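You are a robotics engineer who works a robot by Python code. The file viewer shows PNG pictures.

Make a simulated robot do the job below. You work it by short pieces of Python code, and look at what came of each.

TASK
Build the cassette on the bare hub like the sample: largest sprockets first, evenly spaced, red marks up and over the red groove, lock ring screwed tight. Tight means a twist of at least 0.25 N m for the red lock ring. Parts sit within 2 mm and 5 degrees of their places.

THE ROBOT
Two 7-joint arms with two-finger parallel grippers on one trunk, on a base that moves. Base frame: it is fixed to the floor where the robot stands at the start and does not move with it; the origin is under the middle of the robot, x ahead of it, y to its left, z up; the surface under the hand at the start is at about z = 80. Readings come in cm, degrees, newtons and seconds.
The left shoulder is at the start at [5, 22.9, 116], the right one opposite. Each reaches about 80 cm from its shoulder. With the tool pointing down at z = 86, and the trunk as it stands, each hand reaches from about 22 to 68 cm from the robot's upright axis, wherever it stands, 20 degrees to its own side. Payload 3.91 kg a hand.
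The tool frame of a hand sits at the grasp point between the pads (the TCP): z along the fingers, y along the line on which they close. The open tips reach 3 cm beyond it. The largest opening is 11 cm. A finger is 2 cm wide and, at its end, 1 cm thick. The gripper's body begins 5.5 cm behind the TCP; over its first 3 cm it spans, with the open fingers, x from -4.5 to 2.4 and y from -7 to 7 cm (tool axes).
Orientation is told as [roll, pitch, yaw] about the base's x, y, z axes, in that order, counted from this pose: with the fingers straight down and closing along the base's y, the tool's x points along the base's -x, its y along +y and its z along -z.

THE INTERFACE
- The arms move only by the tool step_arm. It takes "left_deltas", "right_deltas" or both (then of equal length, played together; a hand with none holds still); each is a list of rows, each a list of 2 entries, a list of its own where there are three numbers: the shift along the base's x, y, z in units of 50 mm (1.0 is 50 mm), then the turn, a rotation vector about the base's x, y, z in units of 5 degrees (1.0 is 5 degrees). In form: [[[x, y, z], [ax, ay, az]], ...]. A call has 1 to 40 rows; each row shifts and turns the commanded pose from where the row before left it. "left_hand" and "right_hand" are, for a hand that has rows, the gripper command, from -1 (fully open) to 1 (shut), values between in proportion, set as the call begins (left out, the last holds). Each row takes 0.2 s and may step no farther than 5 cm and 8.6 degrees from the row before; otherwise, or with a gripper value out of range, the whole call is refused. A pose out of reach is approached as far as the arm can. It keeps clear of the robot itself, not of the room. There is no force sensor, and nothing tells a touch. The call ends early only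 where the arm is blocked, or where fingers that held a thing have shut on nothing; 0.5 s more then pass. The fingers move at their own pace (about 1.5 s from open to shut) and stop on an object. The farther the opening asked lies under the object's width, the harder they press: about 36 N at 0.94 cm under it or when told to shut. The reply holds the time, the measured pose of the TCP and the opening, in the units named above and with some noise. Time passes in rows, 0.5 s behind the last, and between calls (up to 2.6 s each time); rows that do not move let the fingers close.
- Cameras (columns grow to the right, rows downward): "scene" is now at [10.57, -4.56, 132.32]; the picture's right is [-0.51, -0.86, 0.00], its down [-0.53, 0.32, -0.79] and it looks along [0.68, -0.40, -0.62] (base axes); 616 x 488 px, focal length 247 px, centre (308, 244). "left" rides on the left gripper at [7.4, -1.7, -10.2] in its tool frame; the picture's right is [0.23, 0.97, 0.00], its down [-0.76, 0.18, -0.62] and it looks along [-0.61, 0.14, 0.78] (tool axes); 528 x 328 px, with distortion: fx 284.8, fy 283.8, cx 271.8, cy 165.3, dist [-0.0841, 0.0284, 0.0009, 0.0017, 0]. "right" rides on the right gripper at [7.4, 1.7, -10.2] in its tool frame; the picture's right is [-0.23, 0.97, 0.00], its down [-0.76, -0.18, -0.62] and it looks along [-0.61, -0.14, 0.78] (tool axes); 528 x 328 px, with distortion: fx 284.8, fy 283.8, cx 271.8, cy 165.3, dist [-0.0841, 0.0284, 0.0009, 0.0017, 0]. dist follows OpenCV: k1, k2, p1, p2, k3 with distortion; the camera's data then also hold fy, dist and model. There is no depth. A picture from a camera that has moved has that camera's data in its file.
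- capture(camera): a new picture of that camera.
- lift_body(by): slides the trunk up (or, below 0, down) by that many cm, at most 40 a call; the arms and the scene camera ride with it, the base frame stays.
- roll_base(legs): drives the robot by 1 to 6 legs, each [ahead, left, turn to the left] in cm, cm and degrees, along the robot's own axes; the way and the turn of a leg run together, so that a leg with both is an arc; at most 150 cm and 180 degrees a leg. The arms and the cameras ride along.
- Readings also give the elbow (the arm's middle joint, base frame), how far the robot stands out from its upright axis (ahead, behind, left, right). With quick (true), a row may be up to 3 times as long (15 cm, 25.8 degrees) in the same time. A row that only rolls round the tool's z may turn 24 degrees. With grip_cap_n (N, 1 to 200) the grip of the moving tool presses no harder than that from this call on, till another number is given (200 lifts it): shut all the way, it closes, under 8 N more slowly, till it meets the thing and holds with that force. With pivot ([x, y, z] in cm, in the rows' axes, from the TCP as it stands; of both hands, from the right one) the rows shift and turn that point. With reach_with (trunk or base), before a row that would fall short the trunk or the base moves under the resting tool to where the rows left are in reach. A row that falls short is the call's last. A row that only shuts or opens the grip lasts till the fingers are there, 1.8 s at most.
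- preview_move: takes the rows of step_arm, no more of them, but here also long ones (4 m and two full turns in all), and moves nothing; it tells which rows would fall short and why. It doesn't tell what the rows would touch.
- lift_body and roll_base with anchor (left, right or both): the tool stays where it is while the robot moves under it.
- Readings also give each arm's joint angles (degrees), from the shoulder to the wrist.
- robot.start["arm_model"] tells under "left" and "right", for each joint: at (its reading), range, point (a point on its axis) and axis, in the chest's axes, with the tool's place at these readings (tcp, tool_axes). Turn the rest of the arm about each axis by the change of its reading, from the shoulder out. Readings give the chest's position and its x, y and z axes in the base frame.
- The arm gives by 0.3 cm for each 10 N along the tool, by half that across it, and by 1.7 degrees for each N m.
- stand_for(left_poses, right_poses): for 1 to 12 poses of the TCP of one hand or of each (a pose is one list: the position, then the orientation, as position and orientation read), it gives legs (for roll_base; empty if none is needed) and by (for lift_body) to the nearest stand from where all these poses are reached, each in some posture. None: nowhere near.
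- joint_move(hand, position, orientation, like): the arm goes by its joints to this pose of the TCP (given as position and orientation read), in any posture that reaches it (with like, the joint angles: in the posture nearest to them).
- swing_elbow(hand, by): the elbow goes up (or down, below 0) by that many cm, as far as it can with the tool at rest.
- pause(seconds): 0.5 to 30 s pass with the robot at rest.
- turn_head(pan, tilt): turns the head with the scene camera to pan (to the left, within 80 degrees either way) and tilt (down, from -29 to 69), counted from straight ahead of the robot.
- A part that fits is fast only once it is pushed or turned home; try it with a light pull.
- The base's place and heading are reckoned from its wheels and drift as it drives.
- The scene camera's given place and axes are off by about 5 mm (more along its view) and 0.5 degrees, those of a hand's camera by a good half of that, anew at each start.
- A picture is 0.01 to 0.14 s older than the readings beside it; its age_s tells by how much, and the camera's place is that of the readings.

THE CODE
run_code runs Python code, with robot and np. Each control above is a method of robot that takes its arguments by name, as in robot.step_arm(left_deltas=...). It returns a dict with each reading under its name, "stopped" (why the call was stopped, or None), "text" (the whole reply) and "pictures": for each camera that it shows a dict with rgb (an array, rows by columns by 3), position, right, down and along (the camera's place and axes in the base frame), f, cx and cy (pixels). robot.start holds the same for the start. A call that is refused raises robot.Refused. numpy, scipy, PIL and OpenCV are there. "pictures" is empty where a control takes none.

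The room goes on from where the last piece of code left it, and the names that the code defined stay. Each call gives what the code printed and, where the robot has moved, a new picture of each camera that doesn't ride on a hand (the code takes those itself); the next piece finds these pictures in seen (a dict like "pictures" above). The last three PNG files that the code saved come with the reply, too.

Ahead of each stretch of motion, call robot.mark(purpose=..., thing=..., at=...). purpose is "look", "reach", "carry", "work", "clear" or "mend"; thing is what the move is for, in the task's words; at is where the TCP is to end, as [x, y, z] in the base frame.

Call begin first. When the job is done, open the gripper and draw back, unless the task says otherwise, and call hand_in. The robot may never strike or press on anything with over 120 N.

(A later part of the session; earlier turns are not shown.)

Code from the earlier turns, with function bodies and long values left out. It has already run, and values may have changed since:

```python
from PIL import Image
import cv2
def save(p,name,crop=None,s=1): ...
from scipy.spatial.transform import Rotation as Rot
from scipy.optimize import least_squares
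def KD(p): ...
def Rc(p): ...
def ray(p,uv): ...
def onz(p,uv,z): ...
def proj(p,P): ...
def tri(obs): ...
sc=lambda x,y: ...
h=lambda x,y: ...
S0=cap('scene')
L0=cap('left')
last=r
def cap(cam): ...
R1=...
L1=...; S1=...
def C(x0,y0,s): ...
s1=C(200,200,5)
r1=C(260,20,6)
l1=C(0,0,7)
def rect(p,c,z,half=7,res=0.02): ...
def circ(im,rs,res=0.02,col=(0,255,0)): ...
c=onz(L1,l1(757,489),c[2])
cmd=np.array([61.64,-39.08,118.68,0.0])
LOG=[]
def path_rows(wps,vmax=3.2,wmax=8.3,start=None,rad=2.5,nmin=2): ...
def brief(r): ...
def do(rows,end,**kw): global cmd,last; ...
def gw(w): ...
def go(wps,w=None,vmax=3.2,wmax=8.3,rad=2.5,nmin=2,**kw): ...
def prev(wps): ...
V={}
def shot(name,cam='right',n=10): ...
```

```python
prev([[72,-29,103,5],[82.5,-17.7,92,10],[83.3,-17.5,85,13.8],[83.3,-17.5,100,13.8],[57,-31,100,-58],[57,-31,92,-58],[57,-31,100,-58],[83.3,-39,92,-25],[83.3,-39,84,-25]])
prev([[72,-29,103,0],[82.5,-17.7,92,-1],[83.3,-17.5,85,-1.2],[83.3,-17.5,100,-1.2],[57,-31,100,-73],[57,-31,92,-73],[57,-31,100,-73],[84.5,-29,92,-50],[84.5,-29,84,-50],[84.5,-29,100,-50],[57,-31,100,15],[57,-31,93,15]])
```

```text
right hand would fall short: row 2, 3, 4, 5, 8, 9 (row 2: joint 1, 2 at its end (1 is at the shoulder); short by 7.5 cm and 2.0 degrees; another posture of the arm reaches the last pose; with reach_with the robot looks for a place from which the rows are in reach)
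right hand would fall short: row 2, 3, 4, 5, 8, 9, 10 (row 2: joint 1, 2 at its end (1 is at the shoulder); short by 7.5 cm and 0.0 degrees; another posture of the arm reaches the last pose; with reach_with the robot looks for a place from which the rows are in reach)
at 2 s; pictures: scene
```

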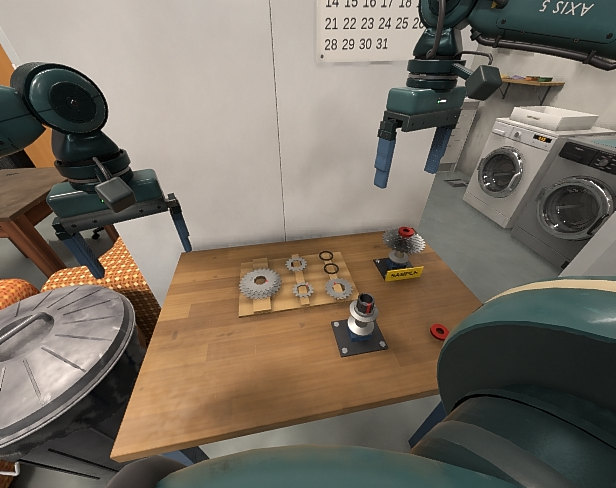

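```python
AM=robot.start['arm_model']['right']
q0=np.array(AM['at']);RG=np.array(AM['range']);PT=np.array(AM['point']);AX=np.array(AM['axis']);AX/=np.linalg.norm(AX,axis=1,keepdims=True)
CH=np.array([25.1,-0.03,116.05])
def fk(q,ch=None):
    R=np.eye(3);t=np.zeros(3);pts=[]
    for i in range(7):
        pts.append(R@PT[i]+t)
        Ri=Rot.from_rotvec(AX[i]*np.radians(q[i]-q0[i])).as_matrix()
        t=t+R@(PT[i]-Ri@PT[i]);R=R@Ri
    ch=CH if ch is None else np.array(ch)
    return R@np.array(AM['tcp'])+t+ch,R@np.array(AM['tool_axes']).T,np.array(pts)+ch
D0=np.diag([-1.,1,-1])
def Rt(yaw,roll=0,pitch=0): return Rot.from_euler('xyz',[roll,pitch,yaw],degrees=True).as_matrix()@D0
def ik(p,yaw,qi,w=0.003):
    mid=RG.mean(1);hw=(RG[:,1]-RG[:,0])/2
    def f(q):
        P,R,_=fk(q)
        return np.r_[P-p,30*Rot.from_matrix(R@Rt(yaw).T).as_rotvec(),w*(q-qi)[:6],0.1*((q-mid)/hw)**5]
    s=least_squares(f,np.clip(qi,RG[:,0]+.1,RG[:,1]-.1),bounds=(RG[:,0],RG[:,1]))
    return s.x,np.linalg.norm(s.fun[:6])
for seed in ([80,45,-80,80,-90,90,-150],[80,45,80,80,-90,90,-150],[80,45,80,80,90,-90,20],[80,45,-80,80,90,-90,20],[80,45,80,80,90,90,20],[80,45,80,80,-90,-90,20],[80,45,-80,80,-90,-90,20]):
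    q,e=ik(np.array([72,-29,103]),0,np.array(seed,float));print(q.round(),round(e,2),fk(q)[2][3])
```

```text
[  91.   56.  -80.   99.  -88.  100. -137.] 0.0 [ 48.977 -47.591 116.686]
[  69.   50.  -50.   99. -101.  115. -138.] 0.0 [ 50.247 -45.694 109.66 ]
[  69.   50.  -50.   99.   79. -115.   42.] 0.0 [ 50.244 -45.695 109.657]
[  91.   56.  -80.   99.   92. -100.   43.] 0.0 [ 48.974 -47.593 116.681]
[136. -23. 144.  99.  47.  60. 137.] 0.01 [ 51.443 -11.892 135.737]
[  75.  -23.   58.   85.  -73. -115.  -55.] 6.1 [ 58.605 -12.389 109.628]
[  69.   50.  -50.   99.   79. -115.   42.] 0.0 [ 50.247 -45.694 109.66 ]
at 2 s; pictures: none, as the robot has not moved
```

```python
qa=np.array(last['right_joint angles']);qb,e=ik(np.array([71,-29,105]),0,np.array([91,56,-80,99,-88,100,-137.]))
for t in np.linspace(0,1,9):
    P,R,pts=fk(qa+(qb-qa)*t);print(P,R[:,2],pts[3])
q=qb
for w in [[82.5,-17.7,92,10],[83.3,-17.5,85,13.8],[57,-31,100,-58],[57,-31,92,-58],[83.3,-39,84,-25],[84.5,-29,84,-50],[57,-31,96,30],[48,-47.6,83.5,0]]:
    q,e=ik(np.array(w[:3]),w[3],q);print(w,q.round(),round(e,2))
```

```text
[ 61.621 -39.14  118.751] [ 0.001  0.    -1.   ] [ 33.878 -49.281 132.057]
[ 59.978 -43.803 116.574] [ 0.033  0.075 -0.997] [ 30.817 -51.44  128.36 ]
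[ 59.236 -46.138 113.147] [ 0.048  0.162 -0.986] [ 29.543 -52.956 123.99 ]
[ 59.813 -46.119 109.368] [ 0.045  0.243 -0.969] [ 30.161 -53.781 119.668]
[ 61.586 -44.058 106.129] [ 0.023  0.299 -0.954] [ 32.5   -53.9   116.104]
[ 64.066 -40.542 104.019] [-0.009  0.311 -0.95 ] [ 36.138 -53.324 113.892]
[ 66.679 -36.333 103.22 ] [-0.037  0.267 -0.963] [ 40.469 -52.093 113.421]
[ 69.027 -32.242 103.61 ] [-0.039  0.162 -0.986] [ 44.795 -50.27  114.828]
[ 71. -29. 105.] [ 0.  0. -1.] [ 48.43  -47.933 117.991]
[82.5, -17.7, 92, 10] [  84.   28.  -89.   68.  -94.   86. -150.] 0.0
[83.3, -17.5, 85, 13.8] [  78.   24.  -92.   60.  -96.   79. -157.] 0.0
[57, -31, 100, -58] [ 90.  81. -83. 133. -86.  95. -70.] 0.0
[57, -31, 92, -58] [ 80.  81. -91. 132. -98.  83. -70.] 0.0
[83.3, -39, 84, -25] [  75.   41.  -88.   49.  -93.   77. -146.] 0.01
[84.5, -29, 84, -50] [  76.   32.  -90.   54.  -95.   78. -108.] 0.0
[57, -31, 96, 30] [  83.   81.  -85.  133.  -92.   89. -158.] 0.0
[48, -47.6, 83.5, 0] [  71.  108. -104.  121. -103.   60. -163.] 0.0
at 2 s; pictures: none, as the robot has not moved
```

```python
robot.mark(purpose="reach",thing="largest sprockets (riveted cluster)",at=[83.3,-17.5,85])
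r=robot.joint_move(hand='right',position=[71,-29,105],orientation=[0,0,0],like=qb.tolist())
last=r;cmd=np.array([71,-29,105,0.]);LOG.append((cmd.copy(),dict(r)));print(r['text'])
p=shot('R2');save(p,'a.png',s=2.5)
prev([[82.5,-17.7,92,10],[83.3,-17.5,85,13.8],[83.3,-17.5,100,13.8],[57,-31,100,-58],[57,-31,92,-58],[57,-31,100,-58],[83.3,-39,92,-25],[83.3,-39,84,-25]])
```

```text
clock: 6.5
left_position: [73.11, 2.82, 109.93]
left_orientation: [0.1, 0.0, -0.2]
left_grip_width: 10.99
left_joint angles: [104.4, 15.2, -86.8, 80.4, 102.7, -99.0, 66.6]
left_elbow: [59.86, 29.38, 123.53]
right_position: [71.13, -28.95, 105.02]
right_orientation: [0.1, 0.2, 0.2]
right_grip_width: 10.97
right_joint angles: [93.9, 57.1, -80.6, 100.0, -85.4, 102.2, -136.5]
right_elbow: [48.4, -47.62, 117.58]
trunk travel left (down, up): [-38.0, 12.3]
robot x, y, heading: [24.65, 0.18, -0.1]
stands out: [52.5, 29.5, 35.2, 54.4]
chest position: [25.15, -0.01, 115.99]
chest axes: [[1.0, -0.001, 0.0], [0.001, 1.0, 0.0], [0.0, 0.0, 1.0]]
head pan, tilt: [-30.8, 38.2]
every row is in reach
at 6 s; pictures: scene, a.png
```

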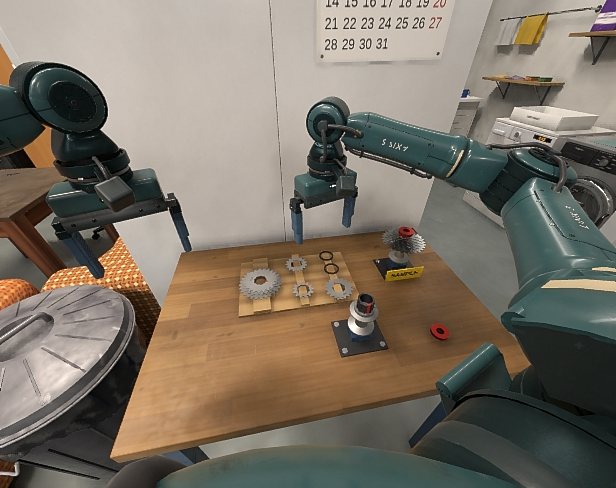

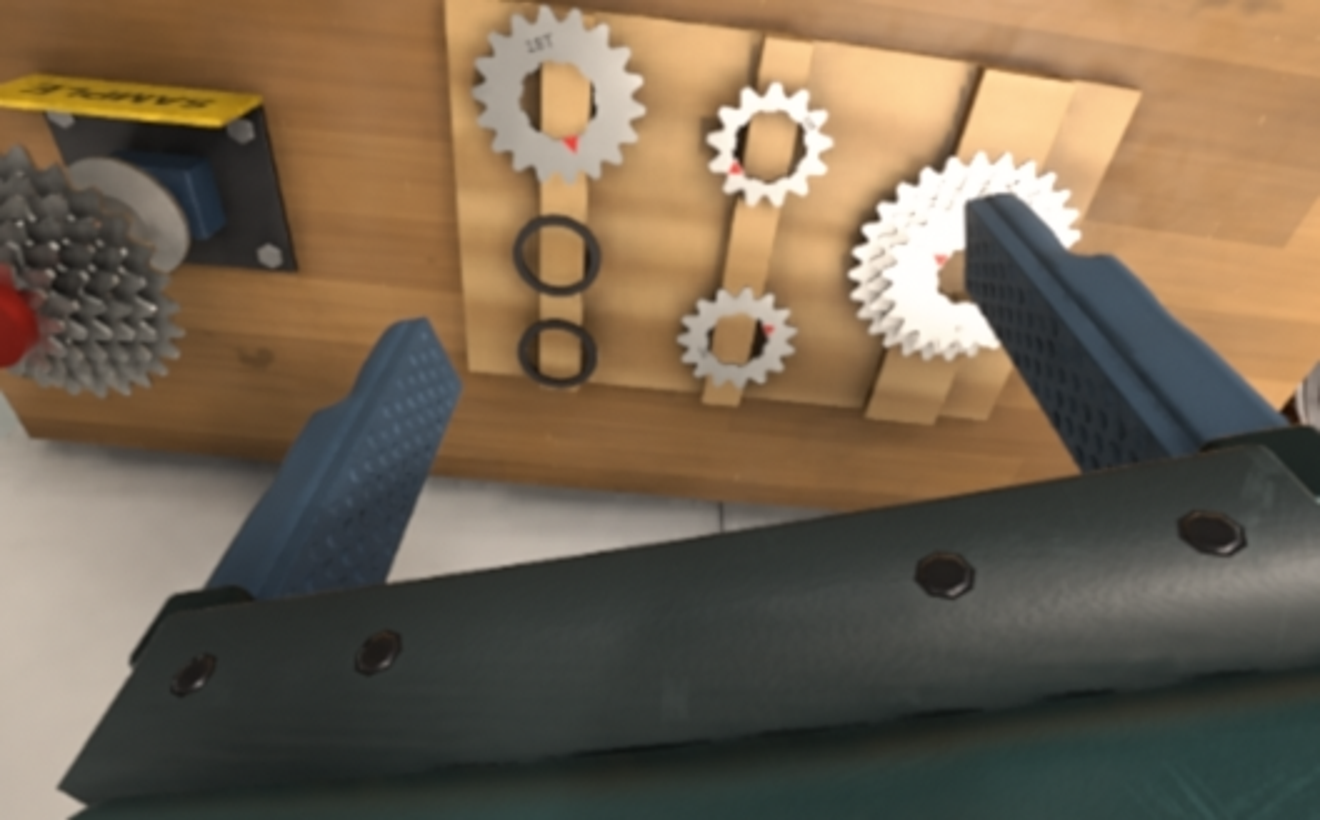

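```python
save(V['R2'],'b.png',(175,0,345,170),6)
go([[82.6,-17.6,89.5,12]])
p=shot('R3');save(p,'a.png',s=2.5)
p=shot('L3','left');save(p,'c.png',(0,0,220,150),5)
```

```text
t 8.9 cmd [ 82.6 -17.6  89.5  12. ] pos [82.72, -17.69, 89.47] ori [-0.1, 0.0, 12.0] w 10.97 q [80.4, 26.5, -87.3, 65.4, -97.3, 85.0, -153.0] chest [25.16, -0.01, 115.99] stopped None
at 9 s; pictures: scene, b.png, a.png, c.png
```

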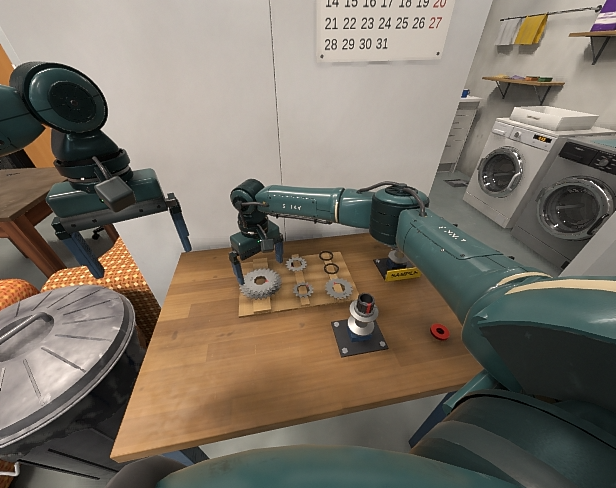

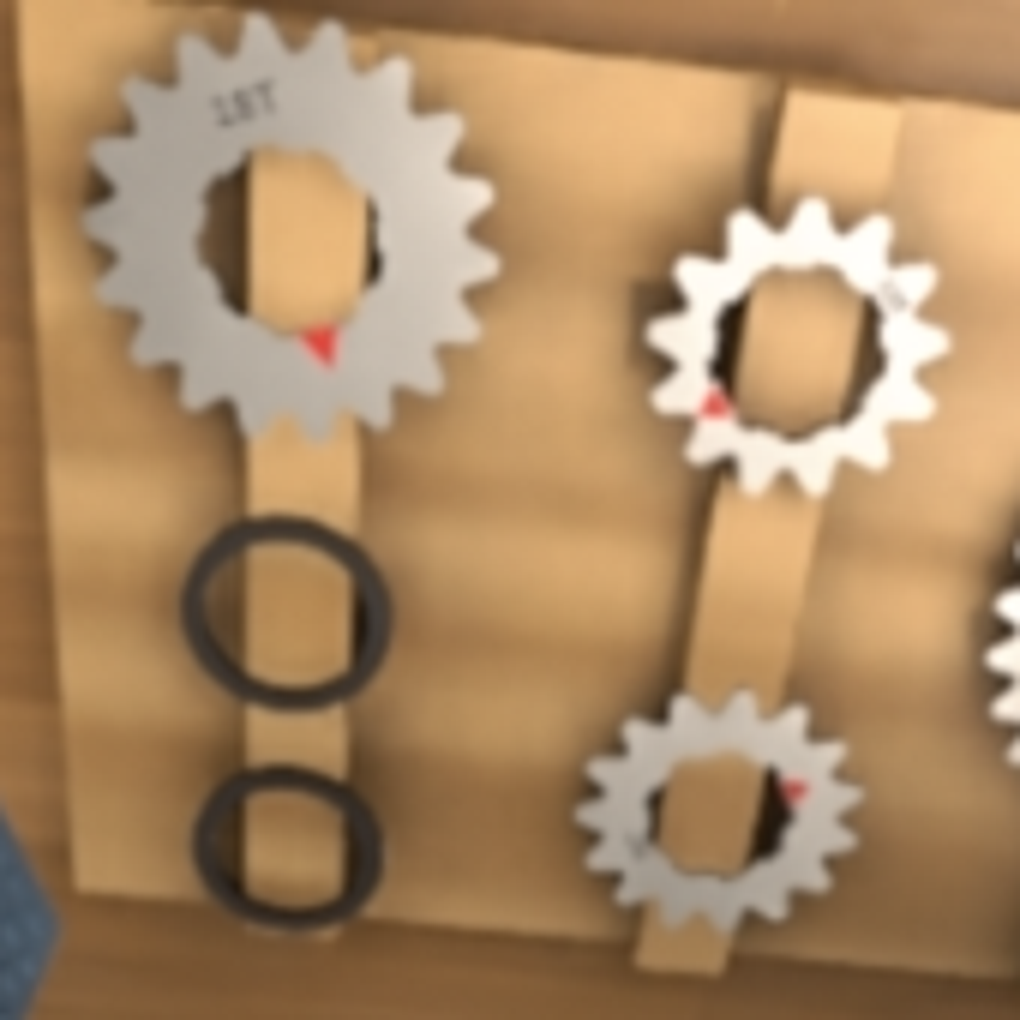

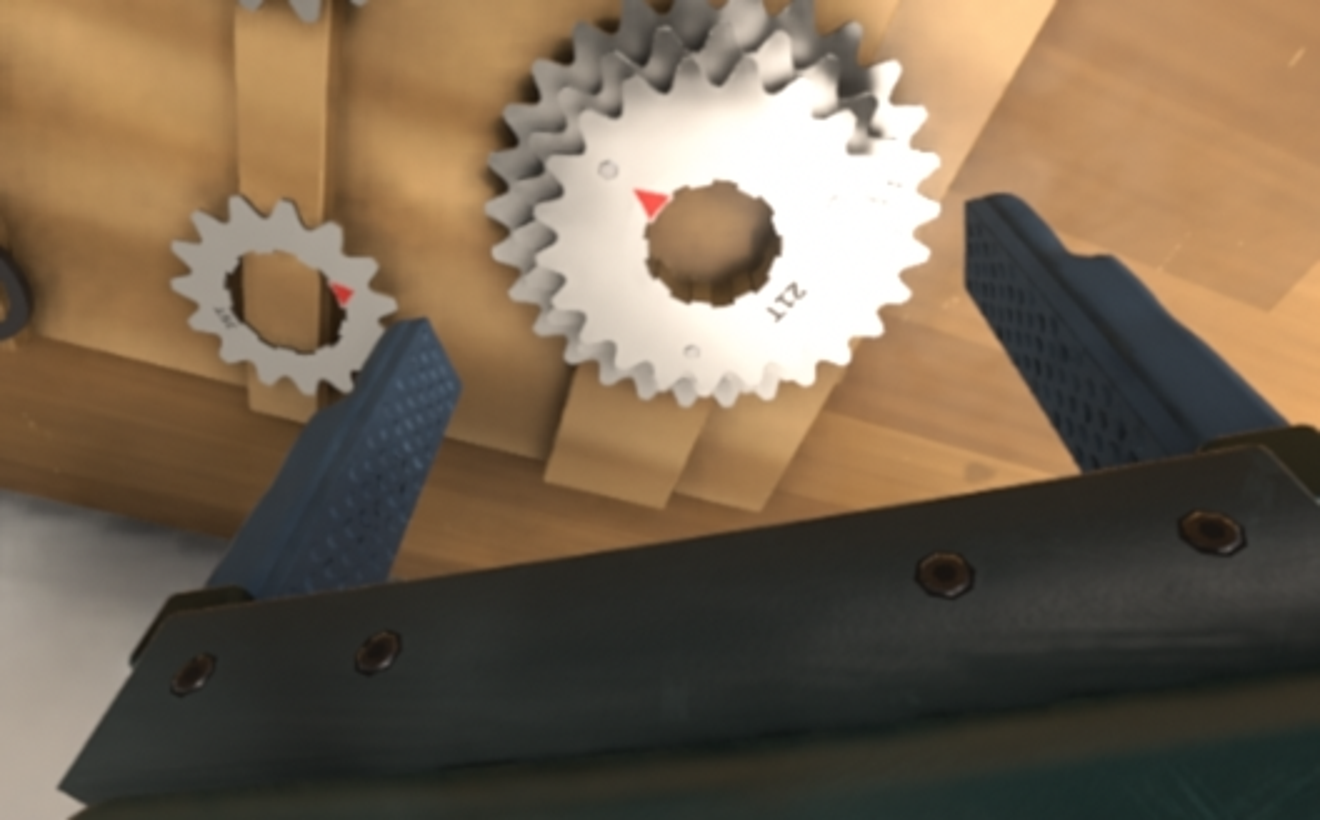

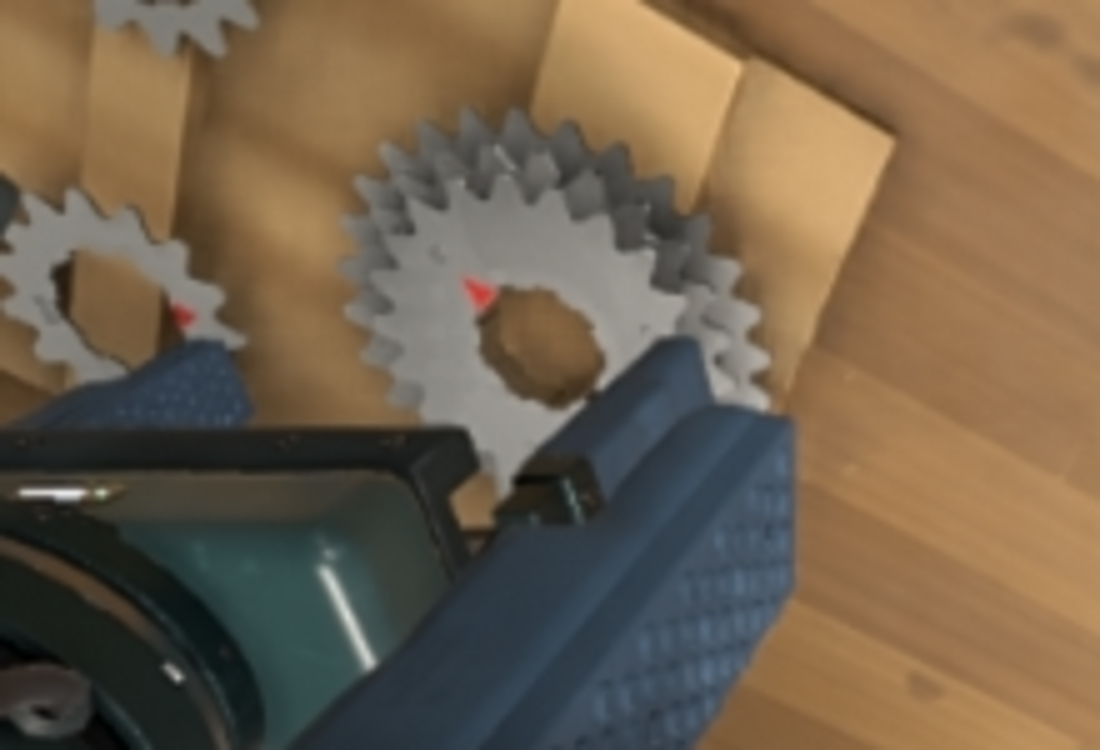

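```python
p=V['R3'];k=C(0,0,2.5)
c=onz(p,k(712,244),82.7);print(c)
c2=onz(p,k(286,302),81.7);print(c2)
save(np.hstack([circ(rect(p,c,82.7,6.5,.015),[1.75,4.5],.015),circ(rect(p,c2,81.7,6.5,.015),[1.75,3.25],.015)[:,150:-150]]),'a.png')
im=np.hstack([p['rgb'][110:190,130:210],p['rgb'][60:140,365:445]])
im=(255*(im/255.)**.6).astype(np.uint8)
save(im,'b.png',s=9)
def toolpose(p):
    r=p['read'];o=r['right_orientation'];return np.array(r['right_position']),Rt(o[2],o[0],o[1])
for n in ['R1','R2','R3']:
    P,R=toolpose(V[n]);print(n,R.T@(V[n]['position']-P),(R.T@Rc(V[n])).T.ravel(), fk(np.array(V[n]['read']['right_joint angles']),V[n]['read']['chest position'])[0],P)
P,R=toolpose(p)
for y in(-5.49,5.49):
  for x in (1,-1):
    uv=proj(p,P+R@np.array([x,y,3]))[0];print(x,y,uv,(uv+.5-([130,110] if y<0 else [365-80,60]))*9)
```

```text
[ 83.2   -16.934  82.7  ]
[ 85.138 -29.413  81.7  ]
R1 [  7.28    1.542 -10.353] [-0.226  0.974 -0.001 -0.762 -0.178 -0.622 -0.607 -0.14   0.783] [ 61.661 -39.12  118.741] [ 61.64 -39.03 118.63]
R2 [  7.45    1.734 -10.331] [-0.228  0.974  0.    -0.761 -0.178 -0.624 -0.607 -0.142  0.782] [ 71.127 -29.107 105.008] [ 71.13 -28.95 105.02]
R3 [  7.276   1.682 -10.193] [-0.227  0.974  0.    -0.761 -0.177 -0.624 -0.608 -0.142  0.781] [ 82.897 -17.749  89.433] [ 82.72 -17.69  89.47]
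1 -5.49 [168.911 124.826] [354.695 137.937]
-1 -5.49 [183.93  153.797] [489.867 398.674]
1 5.49 [377.853  80.343] [840.179 187.586]
-1 5.49 [378.229 115.75 ] [843.557 506.247]
at 9 s; pictures: a.png, b.png
```

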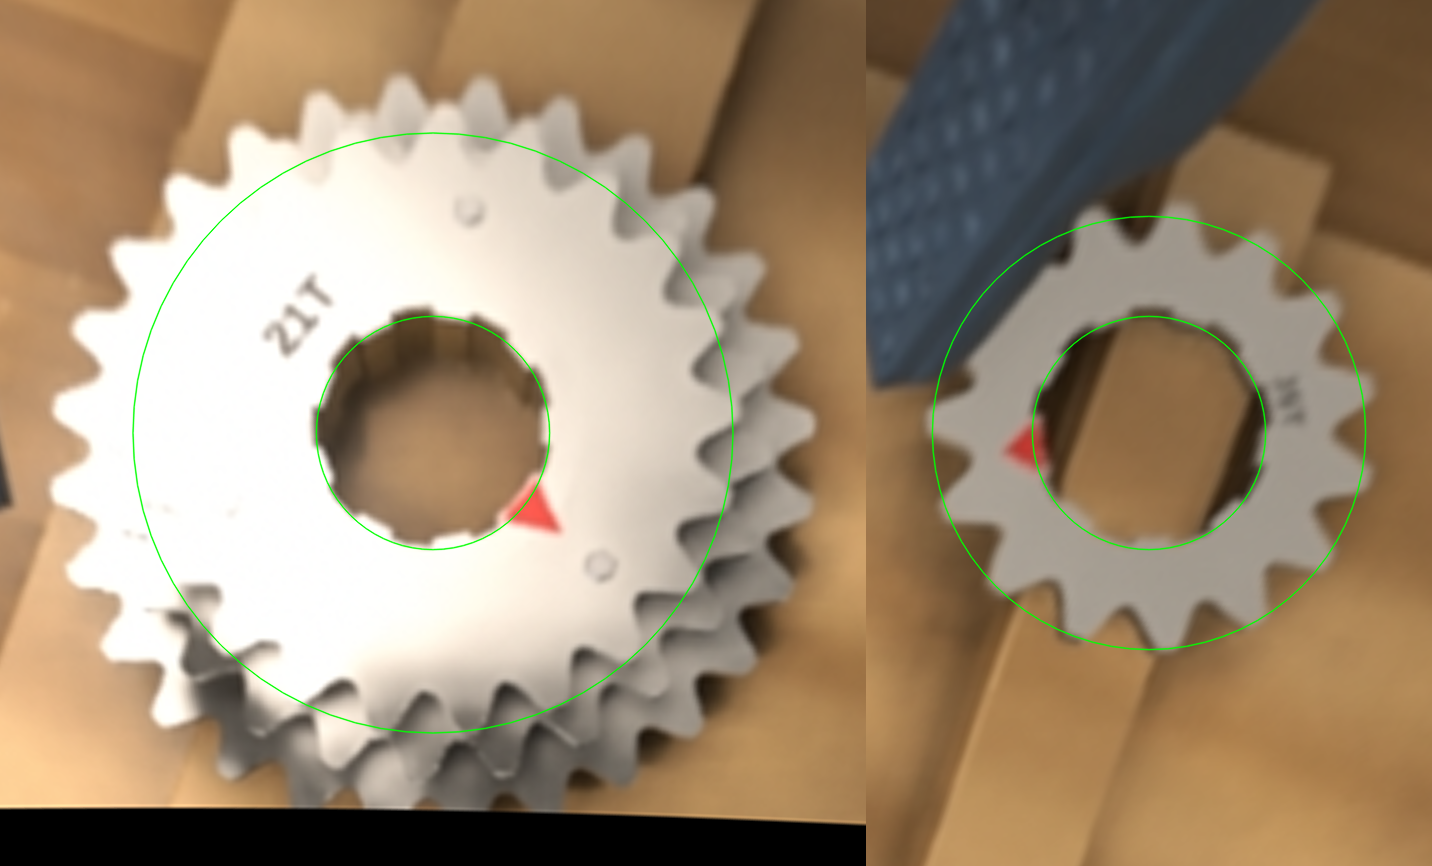

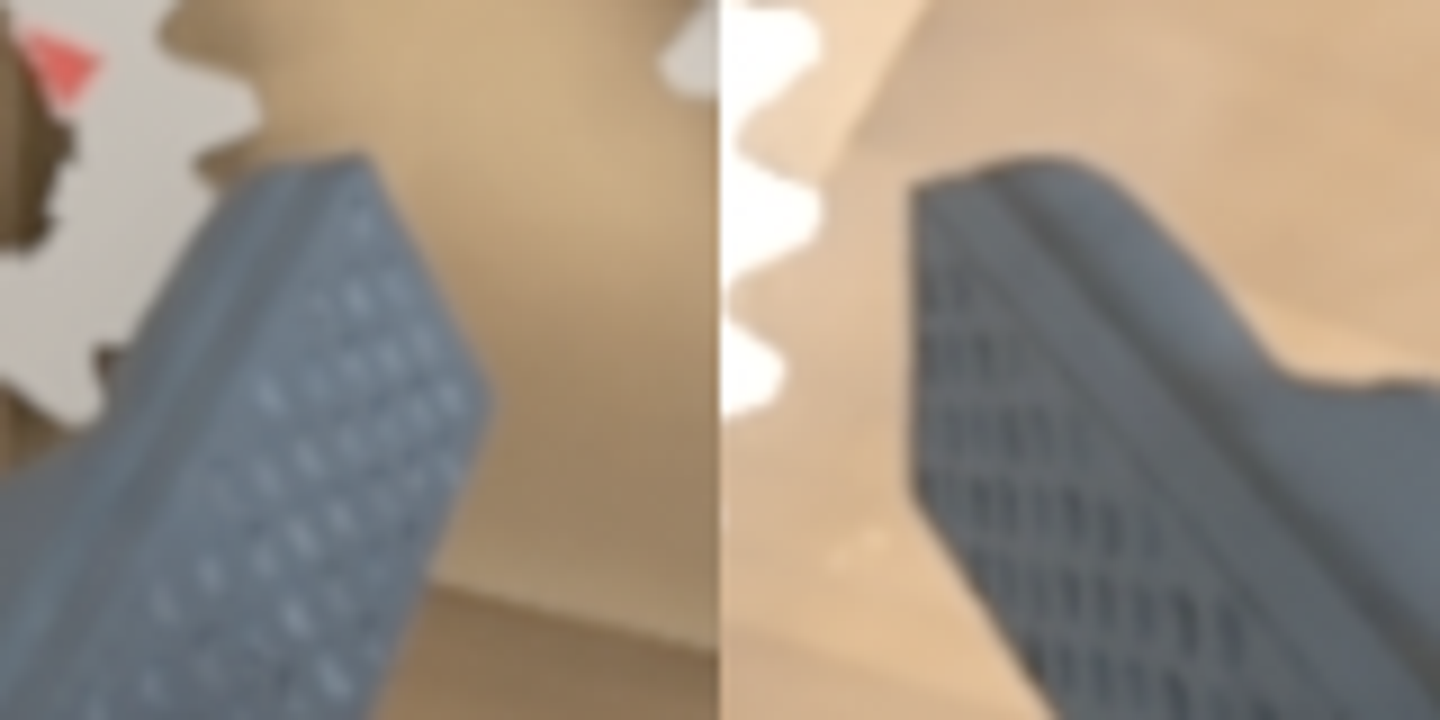

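```python
from scipy.ndimage import map_coordinates, gaussian_filter
print(L0['position'],V['L1']['position'],V['L3']['position'],L0['along'],V['L1']['along'],V['L3']['along'],last['left_position'])
print(S0['position'],V['S1']['position'],cap('scene')['position'])
def Rp(N): return 1.27/(2*np.sin(np.pi/N))
def teeth(N,sh,ts=(.3,.5,.7)):
    a,b,wb,wt,s=sh
    R1_,R0_=s*Rp(N)+a,s*Rp(N)-b
    pts=[];nr=[]
    for sg in(1,-1):
        for t in ts:
            pts.append([R0_+(R1_-R0_)*t,sg*(wb+(wt-wb)*t)]);n=np.array([wb-wt,sg*(R1_-R0_)]);nr.append(n/np.linalg.norm(n))
    z=np.array(pts)@[1,1j];n=np.array(nr)@[1,1j]
    e=np.exp(2j*np.pi*np.arange(N)/N)[:,None]
    return (e*z).ravel(),(e*n).ravel()
def inside(zc,N,sh,m=0.0):
    a,b,wb,wt,s=sh;R1_,R0_=s*Rp(N)+a,s*Rp(N)-b
    an=(np.angle(zc)+np.pi/N)%(2*np.pi/N)-np.pi/N;x=abs(zc)*np.cos(an);y=abs(abs(zc)*np.sin(an))
    return (abs(zc)<R0_+m)|((x<R1_+m)&(y<wb+(wt-wb)*(x-R0_)/(R1_-R0_)+m))
def place(z,pose,dz=0):
    w=z*np.exp(1j*np.radians(pose[3]));P=np.c_[w.real,w.imag,np.zeros(len(w))+dz]
    if len(pose)>4: P=Rot.from_rotvec(np.radians([pose[4],pose[5],0])).apply(P)
    return P+np.array(pose[:3])
def edges(img,uv,nuv,rng=3,sign=-1,thr=4):
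    t=np.arange(-rng,rng+.01,.25)
    S=uv[:,None,:]+t[None,:,None]*nuv[:,None,:]
    f=lambda o:map_coordinates(img,[(S+o*nuv[:,None,:])[...,1],(S+o*nuv[:,None,:])[...,0]],order=3,mode='nearest')
    g=(f(.5)-f(-.5));g=abs(g) if np.all(sign==0) else g*np.reshape(sign,(-1,1))
    i=g.argmax(1);ok=(i>0)&(i<len(t)-1);i=np.clip(i,1,len(t)-2);k=np.arange(len(uv))
    a,b,c=g[k,i-1],g[k,i],g[k,i+1];d=np.clip(.5*(a-c)/(a-2*b+c-1e-9),-1,1)
    ok&=(b>thr)&(uv[:,0]>2)&(uv[:,1]>2)&(uv[:,0]<img.shape[1]-3)&(uv[:,1]<img.shape[0]-3)
    return uv+(t[i]+d*.25)[:,None]*nuv,ok,b
def uvn(p,z,n,pose,dz=0):
    uv=proj(p,place(z,pose,dz));tt=proj(p,place(z+.01j*n,pose,dz))-uv;nn=proj(p,place(z+.01*n,pose,dz))-uv
    m=np.c_[tt[:,1],-tt[:,0]];m/=np.linalg.norm(m,axis=1,keepdims=True);m*=np.sign((m*nn).sum(1))[:,None]
    return uv,m
def overlay(p,sets,crop,s,name=None,gam=1):
    a=p['rgb'][crop[1]:crop[3],crop[0]:crop[2]]
    a=(255*(a/255.)**gam).astype(np.uint8)
    im=cv2.resize(a,None,fx=s,fy=s,interpolation=cv2.INTER_CUBIC)
    cols=[(0,255,0),(0,0,255),(255,0,255),(0,255,255),(255,255,0),(255,0,0)]
    for i,uv in enumerate(sets):
        for u in uv:
            q=((u-crop[:2]+.5)*s-.5)*16
            if abs(q).max()<1e6: cv2.circle(im,(int(q[0]),int(q[1])),22,cols[i%6],-1,cv2.LINE_AA,4)
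    if name: Image.fromarray(im).save(name)
    return im
SH=[.33,.35,.47,.12,1.0]
def fit1(p,N,pose,free=(0,1,3),rngs=(3,2,1.5,1.5)):
    pose=np.array(pose,float);z,n=teeth(N,SH);img=p['f32'][...,2];free=list(free)
    best=None
    for ph in np.arange(0,360/N,1.5):
        q=pose.copy();q[3]+=ph-180/N;uv,m=uvn(p,z,n,q);e,ok,b=edges(img,uv,m,1.5);s_=b[ok].sum()
        if best is None or s_>best[0]: best=(s_,q)
    pose=best[1]
    for rg in rngs:
        uv,m=uvn(p,z,n,pose);e,ok,b=edges(img,uv,m,rg)
        def f(x):
            q=pose.copy();q[free]=x[:-1];return (((proj(p,place(z,q))-e)*m).sum(1)+x[-1])[ok]
        s=least_squares(f,np.r_[pose[free],0],loss='soft_l1',f_scale=.2);pose[free]=s.x[:-1]
    return pose,s.x[-1].round(2),np.median(abs(s.fun)).round(2),ok.sum()
k=C(0,0,2.5)
init={('R1',18):r1(314,244),('R1',13):r1(649,320),('R1',15):r1(550,642),('R2',18):k(558,101),('R2',13):k(770,147),('R2',15):k(737,339),('R3',15):k(286,302),('R3',21):k(712,245),('L1',15):l1(166,438),('L1',21):l1(757,489),
 ('S1',18):s1(695,441),('S1',13):s1(516,449),('S1',15):s1(482,320)}
Z0={18:81.8,13:82.2,15:81.8,21:83.0}
F1={}
for (v,N),uv in init.items():
    c=onz(V[v],uv,Z0[N]);F1[v,N]=fit1(V[v],N,[*c,0]);print(v,N,F1[v,N],fit1(V[v],N,F1[v,N][0],free=(0,1,2,3)))
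```

```text
[ 40.64   1.   120.18] [ 65.69   1.05 120.08] [ 65.71   1.05 120.11] [ 0.607  0.142 -0.782] [ 0.606  0.143 -0.782] [ 0.606  0.143 -0.782] [73.11, 2.81, 109.92]
[ 10.57  -4.56 132.32] [ 35.69  -4.49 132.31] [ 35.7   -4.49 132.27]
R1 18 (array([ 70.778, -34.542,  81.8  ,  -9.837]), np.float64(0.1), np.float64(0.07), np.int64(108)) (array([ 69.511, -34.774,  85.465,  -9.89 ]), np.float64(-0.94), np.float64(0.07), np.int64(76))
R1 13 (array([ 74.875, -25.625,  82.2  ,  -0.508]), np.float64(0.24), np.float64(0.07), np.int64(78)) (array([ 75.615, -25.194,  80.513,  -0.582]), np.float64(0.53), np.float64(0.07), np.int64(78))
R1 15 (array([ 85.192, -28.967,  81.8  ,  -7.817]), np.float64(0.1), np.float64(0.11), np.int64(87)) (array([ 85.15 , -28.979,  81.864,  -7.816]), np.float64(0.09), np.float64(0.11), np.int64(87))
R2 18 (array([ 70.708, -34.536,  81.8  ,  -9.757]), np.float64(0.09), np.float64(0.08), np.int64(108)) (array([ 70.798, -34.631,  81.363,  -9.758]), np.float64(0.3), np.float64(0.08), np.int64(108))
R2 13 (array([ 74.842, -25.575,  82.2  ,  -0.61 ]), np.float64(0.09), np.float64(0.09), np.int64(78)) (array([ 74.45 , -25.634,  83.375,  -0.622]), np.float64(-0.37), np.float64(0.08), np.int64(78))
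R2 15 (array([ 85.193, -28.962,  81.8  ,  -7.843]), np.float64(0.09), np.float64(0.11), np.int64(90)) (array([ 85.132, -28.957,  81.896,  -7.841]), np.float64(0.06), np.float64(0.11), np.int64(90))
R3 15 (array([ 85.182, -29.38 ,  81.8  ,  -7.763]), np.float64(0.15), np.float64(0.12), np.int64(80)) (array([ 85.065, -29.239,  82.014,  -7.764]), np.float64(-0.08), np.float64(0.11), np.int64(80))
R3 21 (array([ 83.154, -16.92 ,  83.   ,  -1.214]), np.float64(0.1), np.float64(0.18), np.int64(91)) (array([ 83.3  , -16.911,  82.71 ,  -1.697]), np.float64(1.87), np.float64(0.33), np.int64(18))
L1 15 (array([ 85.297, -30.047,  81.8  ,  -7.972]), np.float64(-0.07), np.float64(0.12), np.int64(74)) (array([ 85.138, -29.795,  82.111,  -7.985]), np.float64(-0.16), np.float64(0.12), np.int64(74))
L1 21 (array([ 83.331, -17.583,  83.   ,  -1.569]), np.float64(-0.07), np.float64(0.12), np.int64(109)) (array([ 83.877, -18.167,  81.834,  -1.567]), np.float64(0.4), np.float64(0.1), np.int64(109))
S1 18 (array([ 70.354, -34.754,  81.8  , -10.739]), np.float64(-0.16), np.float64(0.17), np.int64(98)) (array([ 62.924, -28.352,  92.446,  -5.581]), np.float64(-0.76), np.float64(0.44), np.int64(50))
S1 13 (array([ 74.435, -25.979,  82.2  ,  -1.122]), np.float64(-0.09), np.float64(0.13), np.int64(73)) (array([ 71.439, -24.3  ,  86.082,  -0.897]), np.float64(-0.45), np.float64(0.2), np.int64(76))
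S1 15 (array([ 84.569, -29.448,  81.8  ,  -8.325]), np.float64(-0.09), np.float64(0.12), np.int64(88)) (array([ 82.228, -28.272,  84.216,  -8.228]), np.float64(-0.27), np.float64(0.13), np.int64(90))
at 9 s; pictures: none, as the robot has not moved
```

```python
CAL={'R':np.zeros(6),'L':np.zeros(6),'S':np.zeros(6)}
def corr(p,cal,dv=None):
    R=Rc(p);q=dict(p);q['position']=p['position']+R@cal[:3];R=R@Rot.from_rotvec(np.radians(cal[3:])).as_matrix()
    if dv is not None: q['position']=q['position']+dv[:3];R=Rot.from_rotvec(np.radians(dv[3:])).as_matrix()@R
    q['right'],q['down'],q['along']=R.T;return q
class Pm:
    def __init__(s): s.v={};s.sig={};s.mu={}
    def add(s,k,v,sig=None,mu=None):
        s.v[k]=np.array(v,float).ravel();s.sig[k]=None if sig is None else np.ones(len(s.v[k]))*sig;s.mu[k]=s.v[k].copy() if mu is None else np.array(mu,float)
    def solve(s,fun,keys=None,**kw):
        keys=keys or list(s.v);ix=np.cumsum([0]+[len(s.v[k]) for k in keys])
        def un(x): d=dict(s.v);d.update({k:x[ix[i]:ix[i+1]] for i,k in enumerate(keys)});return d
        def f(x):
            d=un(x);return np.concatenate([fun(d)]+[(d[k]-s.mu[k])/s.sig[k] for k in keys if s.sig[k] is not None])
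        r=least_squares(f,np.concatenate([s.v[k] for k in keys]),x_scale='jac',max_nfev=kw.get('n',15))
        s.v=un(r.x);sd=np.sqrt(np.diag(np.linalg.pinv(r.jac.T@r.jac)));s.sd={k:sd[ix[i]:ix[i+1]] for i,k in enumerate(keys)};return r
def rob(r): return np.sign(r)*np.sqrt(np.log1p(r*r))
B=Pm()
for c in 'RL': B.add('cal'+c,np.zeros(6),.3)
B.add('calS',np.zeros(6),.55)
views=['R1','R2','R3','L1','S1']
for v in views: B.add('dv'+v,np.zeros(6),[.025]*3+[.03]*3);B.add('b'+v,[0.05],.3)
B.add('sh',SH,[.1,.001,.1,.001,.02]);B.add('pitch',[.6],.3);B.add('ph',[-1.2+0,0.])
for N,v in((18,'R2'),(13,'R2'),(15,'R3'),(21,'R3')): B.add('p%d'%N,F1[v,N][0])
def pose_of(d,N):
    if N in(24,28):
        i=1 if N==24 else 2;q=d['p21'].copy();q[2]-=i*d['pitch'][0];q[3]=d['ph'][i-1];return q
    return d['p%d'%N]
def camv(d,v): return corr(V[v],d['cal'+v[0]],d['dv'+v])
OBS={}
def observe(v,N,p,pose,rg=1.5,d=None):
    z,n=teeth(N,B.v['sh']);uv,m=uvn(p,z,n,pose);e,ok,b=edges(V[v]['f32'][...,2],uv,m,rg)
    if N in(24,28):
        for M in((21,) if N==24 else (21,24)):
            q=pose_of(d,M)
            for dz in(0,-.2):
                X=onz(p,uv,q[2]+dz);ok&=~inside(((X[:,:2]-q[:2])@[1,1j])*np.exp(-1j*np.radians(q[3])),M,B.v['sh'],.15)
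    OBS[v,N]=(e,m,ok)
for (v,N),f in F1.items(): observe(v,N,V[v],f[0])
def fun(d):
    cs={v:camv(d,v) for v in set(k[0] for k in OBS)}
    return np.concatenate([rob((((proj(cs[v],place(teeth(N,d['sh'])[0],pose_of(d,N)))-e)*m).sum(1)+d['b'+v])[ok]/.25) for (v,N),(e,m,ok) in OBS.items()])
B.solve(fun)
for k_ in B.v:
    if k_[:2]!='dv':print(k_,B.v[k_],B.sd[k_])
p=camv(B.v,'R3')
for N,i in((24,1),(28,2)):
    res=[]
    for pit in np.arange(.4,.85,.025):
        for ph in np.arange(0,360/N,.5):
            d=dict(B.v);d['pitch']=np.array([pit]);d['ph']=np.array([ph,ph]);z,n=teeth(N,B.v['sh']);uv,m=uvn(p,z,n,pose_of(d,N))
            img=V['R3']['f32'][...,2];g=lambda u:map_coordinates(img,[u[:,1],u[:,0]],order=1,mode='nearest')
            res.append(((g(uv-m)-g(uv+m)).sum(),pit,ph))
    print(N,np.array(sorted(res)[-3:]))
```

```text
calR [-0.035  0.249  0.158 -0.073  0.001 -0.024] [0.18  0.194 0.211 0.078 0.098 0.119]
calL [ 0.05  -0.012  0.168 -0.131  0.377 -0.141] [0.188 0.2   0.21  0.134 0.143 0.134]
calS [-0.264 -0.058 -0.614  0.51  -0.288 -0.513] [0.279 0.274 0.21  0.179 0.211 0.147]
bR1 [0.176] [0.052]
bR2 [0.097] [0.073]
bR3 [-0.169] [0.127]
bL1 [-0.151] [0.069]
bS1 [-0.015] [0.034]
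sh [0.392 0.35  0.465 0.12  0.979] [0.032 0.001 0.017 0.001 0.008]
pitch [0.6] [0.3]
ph [-1337.985  -138.377] [0. 0.]
p18 [ 70.966 -34.63   82.23   -9.77 ] [0.214 0.192 0.227 0.141]
p13 [ 75.079 -25.761  82.521  -0.534] [0.213 0.188 0.231 0.159]
p15 [ 85.243 -29.111  82.295  -7.746] [0.228 0.201 0.23  0.14 ]
p21 [ 83.296 -16.965  83.389  -1.208] [0.211 0.184 0.231 0.142]
24 [[2738.622    0.475   13.   ]
 [2757.331    0.45    12.5  ]
 [2763.737    0.425   12.5  ]]
28 [[11052.364     0.475     5.5  ]
 [11343.344     0.475     5.   ]
 [11495.934     0.5       5.   ]]
at 9 s; pictures: none, as the robot has not moved
```

```python
B.add('pitch',[.49],.3);B.add('ph',[12.7,5.0],5)
for it in range(2):
    for v in('R3','L1'):
        for N in(21,24,28): observe(v,N,camv(B.v,v),pose_of(B.v,N),1.5,B.v)
    observe('R2',28,camv(B.v,'R2'),pose_of(B.v,28),1.5,B.v)
    B.solve(fun)
for k_ in B.v:
    if k_[:2]!='dv':print(k_,B.v[k_],B.sd[k_])
p=camv(B.v,'R3')
overlay(p,[proj(p,place(teeth(N,B.v['sh'],(0,.33,.66,1))[0],pose_of(B.v,N))) for N in(21,24,28)],(185,0,385,170),6,'a.png')
# camera in tool frame
RM=np.array([[-.2272,.9738,0],[-.7612,-.1776,-.6238],[-.6075,-.1417,.7816]])
TM=np.array([7.4,1.72,-10.25])
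def toolcam(p,cal):
    q=dict(p);q['position']=TM.copy();q['right'],q['down'],q['along']=RM;return corr(q,cal)
def fitline(img,a,b,sign=0,n=14,rg=2):
    a=np.array(a,float);b=np.array(b,float);t=np.linspace(.12,.88,n)[:,None];uv=a+(b-a)*t
    d=(b-a)/np.linalg.norm(b-a);m=np.tile([d[1],-d[0]],(n,1));e,ok,s=edges(img,uv,m,rg,sign,1);return e[ok]
FL=C(130,110,9);FR=C(285,60,9)
for v in('R1','R2','R3'):
    img=V[v]['f32'][...,0];tc=toolcam(V[v],B.v['calR'])
    eL=fitline(img,FL(360,150),FL(498,399));eR=fitline(img,FR(911,183),FR(912,492))
    for z in(2.6,3.0):
        a=onz(tc,eL,z);b=onz(tc,eR,z);print(v,z,np.median(a[:,1]),np.median(b[:,1]),np.median(b[:,1])-np.median(a[:,1]))
print(onz(tc,[FL(360,150),FL(498,399),FR(911,183),FR(912,492)],2.6),tc['position'])
```

```text
calR [ 0.003  0.235  0.359 -0.125 -0.128 -0.074] [0.175 0.184 0.197 0.056 0.077 0.103]
calL [ 0.293  0.07  -0.067 -0.226  0.445 -0.142] [0.169 0.184 0.197 0.098 0.114 0.114]
calS [-0.317  0.079 -0.471  0.57  -0.247 -0.468] [0.263 0.267 0.203 0.174 0.201 0.141]
bR1 [0.182] [0.045]
bR2 [0.148] [0.062]
bR3 [-0.007] [0.1]
bL1 [-0.052] [0.054]
bS1 [-0.002] [0.032]
sh [0.301 0.35  0.435 0.12  1.004] [0.019 0.001 0.009 0.001 0.004]
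pitch [0.494] [0.004]
ph [12.814  5.202] [0.129 0.126]
p18 [ 71.139 -34.738  81.936  -9.805] [0.192 0.181 0.213 0.126]
p13 [ 75.261 -25.844  82.244  -0.576] [0.185 0.179 0.214 0.144]
p15 [ 85.435 -29.212  82.041  -7.756] [0.195 0.191 0.213 0.128]
p21 [ 83.501 -16.965  83.061  -1.19 ] [0.183 0.181 0.218 0.129]
R1 2.6 -5.296983407311002 5.626694321409339 10.92367772872034
R1 3.0 -5.514903185118245 5.752406545548568 11.267309730666813
R2 2.6 -5.291133068627315 5.628420036015034 10.919553104642349
R2 3.0 -5.508868809185944 5.75418654688621 11.263055356072154
R3 2.6 -5.2890976759606305 5.628508148566367 10.917605824526998
R3 3.0 -5.50676938807809 5.754277431241434 11.261046819319525
[[ 0.851 -5.33   2.6  ]
 [-1.013 -5.277  2.6  ]
 [ 0.892  5.634  2.6  ]
 [-0.974  5.651  2.6  ]] [  7.002   1.63  -10.116]
at 9 s; pictures: a.png
```

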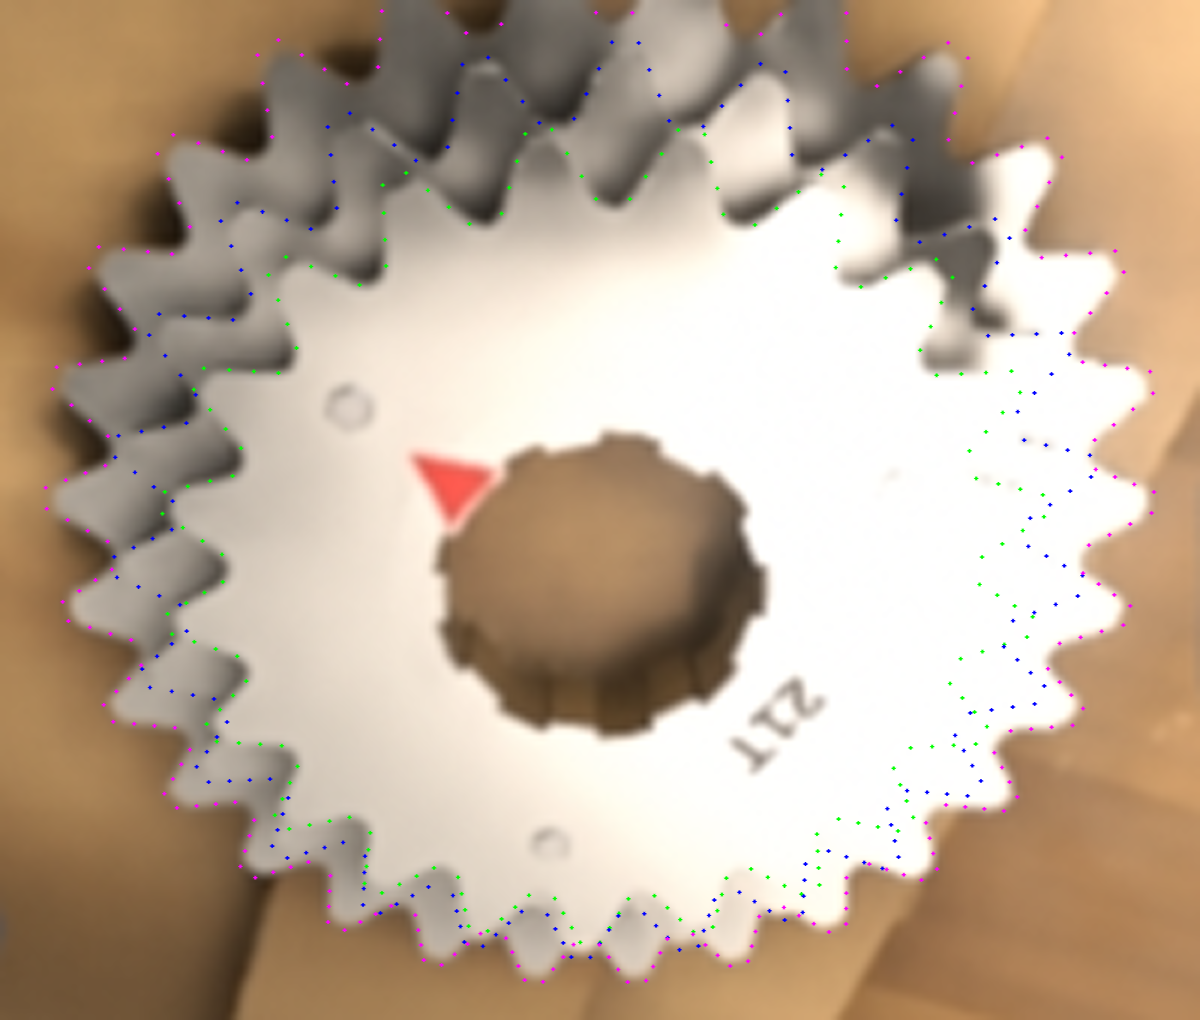

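```python
B.add('ztip',[2.9],.15,[3.0]);B.add('fw',[.93],.1)
FC=np.array([FL(360,150),FL(498,399),FR(911,183),FR(912,492)])
FING=[(eL,eR,10.98)]
def fun2(d):
    tc=toolcam(V['R3'],d['calR']);z=d['ztip'][0];r=[fun(d)]
    for a,b,w in FING: r.append([(np.median(onz(tc,a,z)[:,1])+w/2)/.015,(np.median(onz(tc,b,z)[:,1])-w/2)/.015])
    r.append((onz(tc,FC,z)[:,0]-d['fw']*np.array([1,-1,1,-1]))/.05)
    return np.concatenate(r)
B.solve(fun2)
for k_ in B.v:
    if k_[:2]!='dv':print(k_,B.v[k_],B.sd[k_])
def tcp(p):
    u,_,vt=np.linalg.svd(Rc(p)@RM);R=u@vt;e=Rot.from_matrix(R@D0).as_euler('xyz',degrees=True)
    yaw=e[2]+360*np.round((p['cmd'][3]-e[2])/360)
    return np.r_[p['position']-R@TM,yaw],e[:2]
ZT=B.v['ztip'][0]
off=tcp(V['R3'])[0]-cmd;print(off,tcp(V['R2'])[0]-V['R2']['cmd'])
g=np.r_[B.v['p21'][:2],B.v['p21'][2]-.88+ZT,B.v['ph'][0]-7.5]-off
print(g)
go([g+[0,0,1.8,0],g],vmax=1.0,wmax=3,rad=.8)
p=shot('R4');save(p,'a.png',s=2.5);print(tcp(p),tcp(p)[0]-cmd)
```

```text
calR [-0.166  0.054  0.488 -0.124 -0.181 -0.   ] [0.018 0.079 0.098 0.053 0.058 0.081]
calL [ 0.173 -0.098  0.027 -0.216  0.4   -0.063] [0.082 0.111 0.139 0.098 0.101 0.096]
calS [-0.214  0.213 -0.362  0.549 -0.166 -0.419] [0.238 0.231 0.148 0.173 0.187 0.133]
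bR1 [0.176] [0.045]
bR2 [0.142] [0.061]
bR3 [-0.011] [0.1]
bL1 [-0.051] [0.053]
bS1 [-0.003] [0.032]
sh [0.3   0.35  0.435 0.12  1.005] [0.019 0.001 0.009 0.001 0.004]
pitch [0.494] [0.004]
ph [12.722  5.111] [0.1   0.096]
p18 [ 71.041 -34.904  81.714  -9.896] [0.042 0.028 0.132 0.097]
p13 [ 75.179 -26.014  82.02   -0.667] [0.041 0.025 0.134 0.119]
p15 [ 85.353 -29.399  81.815  -7.847] [0.045 0.029 0.13  0.101]
p21 [ 83.441 -17.142  82.832  -1.281] [0.044 0.027 0.135 0.1  ]
ztip [2.888] [0.121]
fw [0.938] [0.024]
[ 0.258 -0.108 -0.081 -0.017] [0.078 0.056 0.101 0.146]
[ 83.183 -17.034  84.921   5.239]
t 10.6 cmd [ 83.183 -17.034  84.921   5.239] pos [83.34, -17.05, 84.96] ori [0.0, 0.1, 5.4] w 10.96 q [76.4, 23.2, -88.3, 59.5, -99.0, 80.6, -148.6] chest [25.11, -0.01, 116.0] stopped None
(array([ 83.409, -17.026,  85.114,   5.323]), array([0.005, 0.048])) [0.227 0.008 0.193 0.084]
at 11 s; pictures: scene, a.png
```

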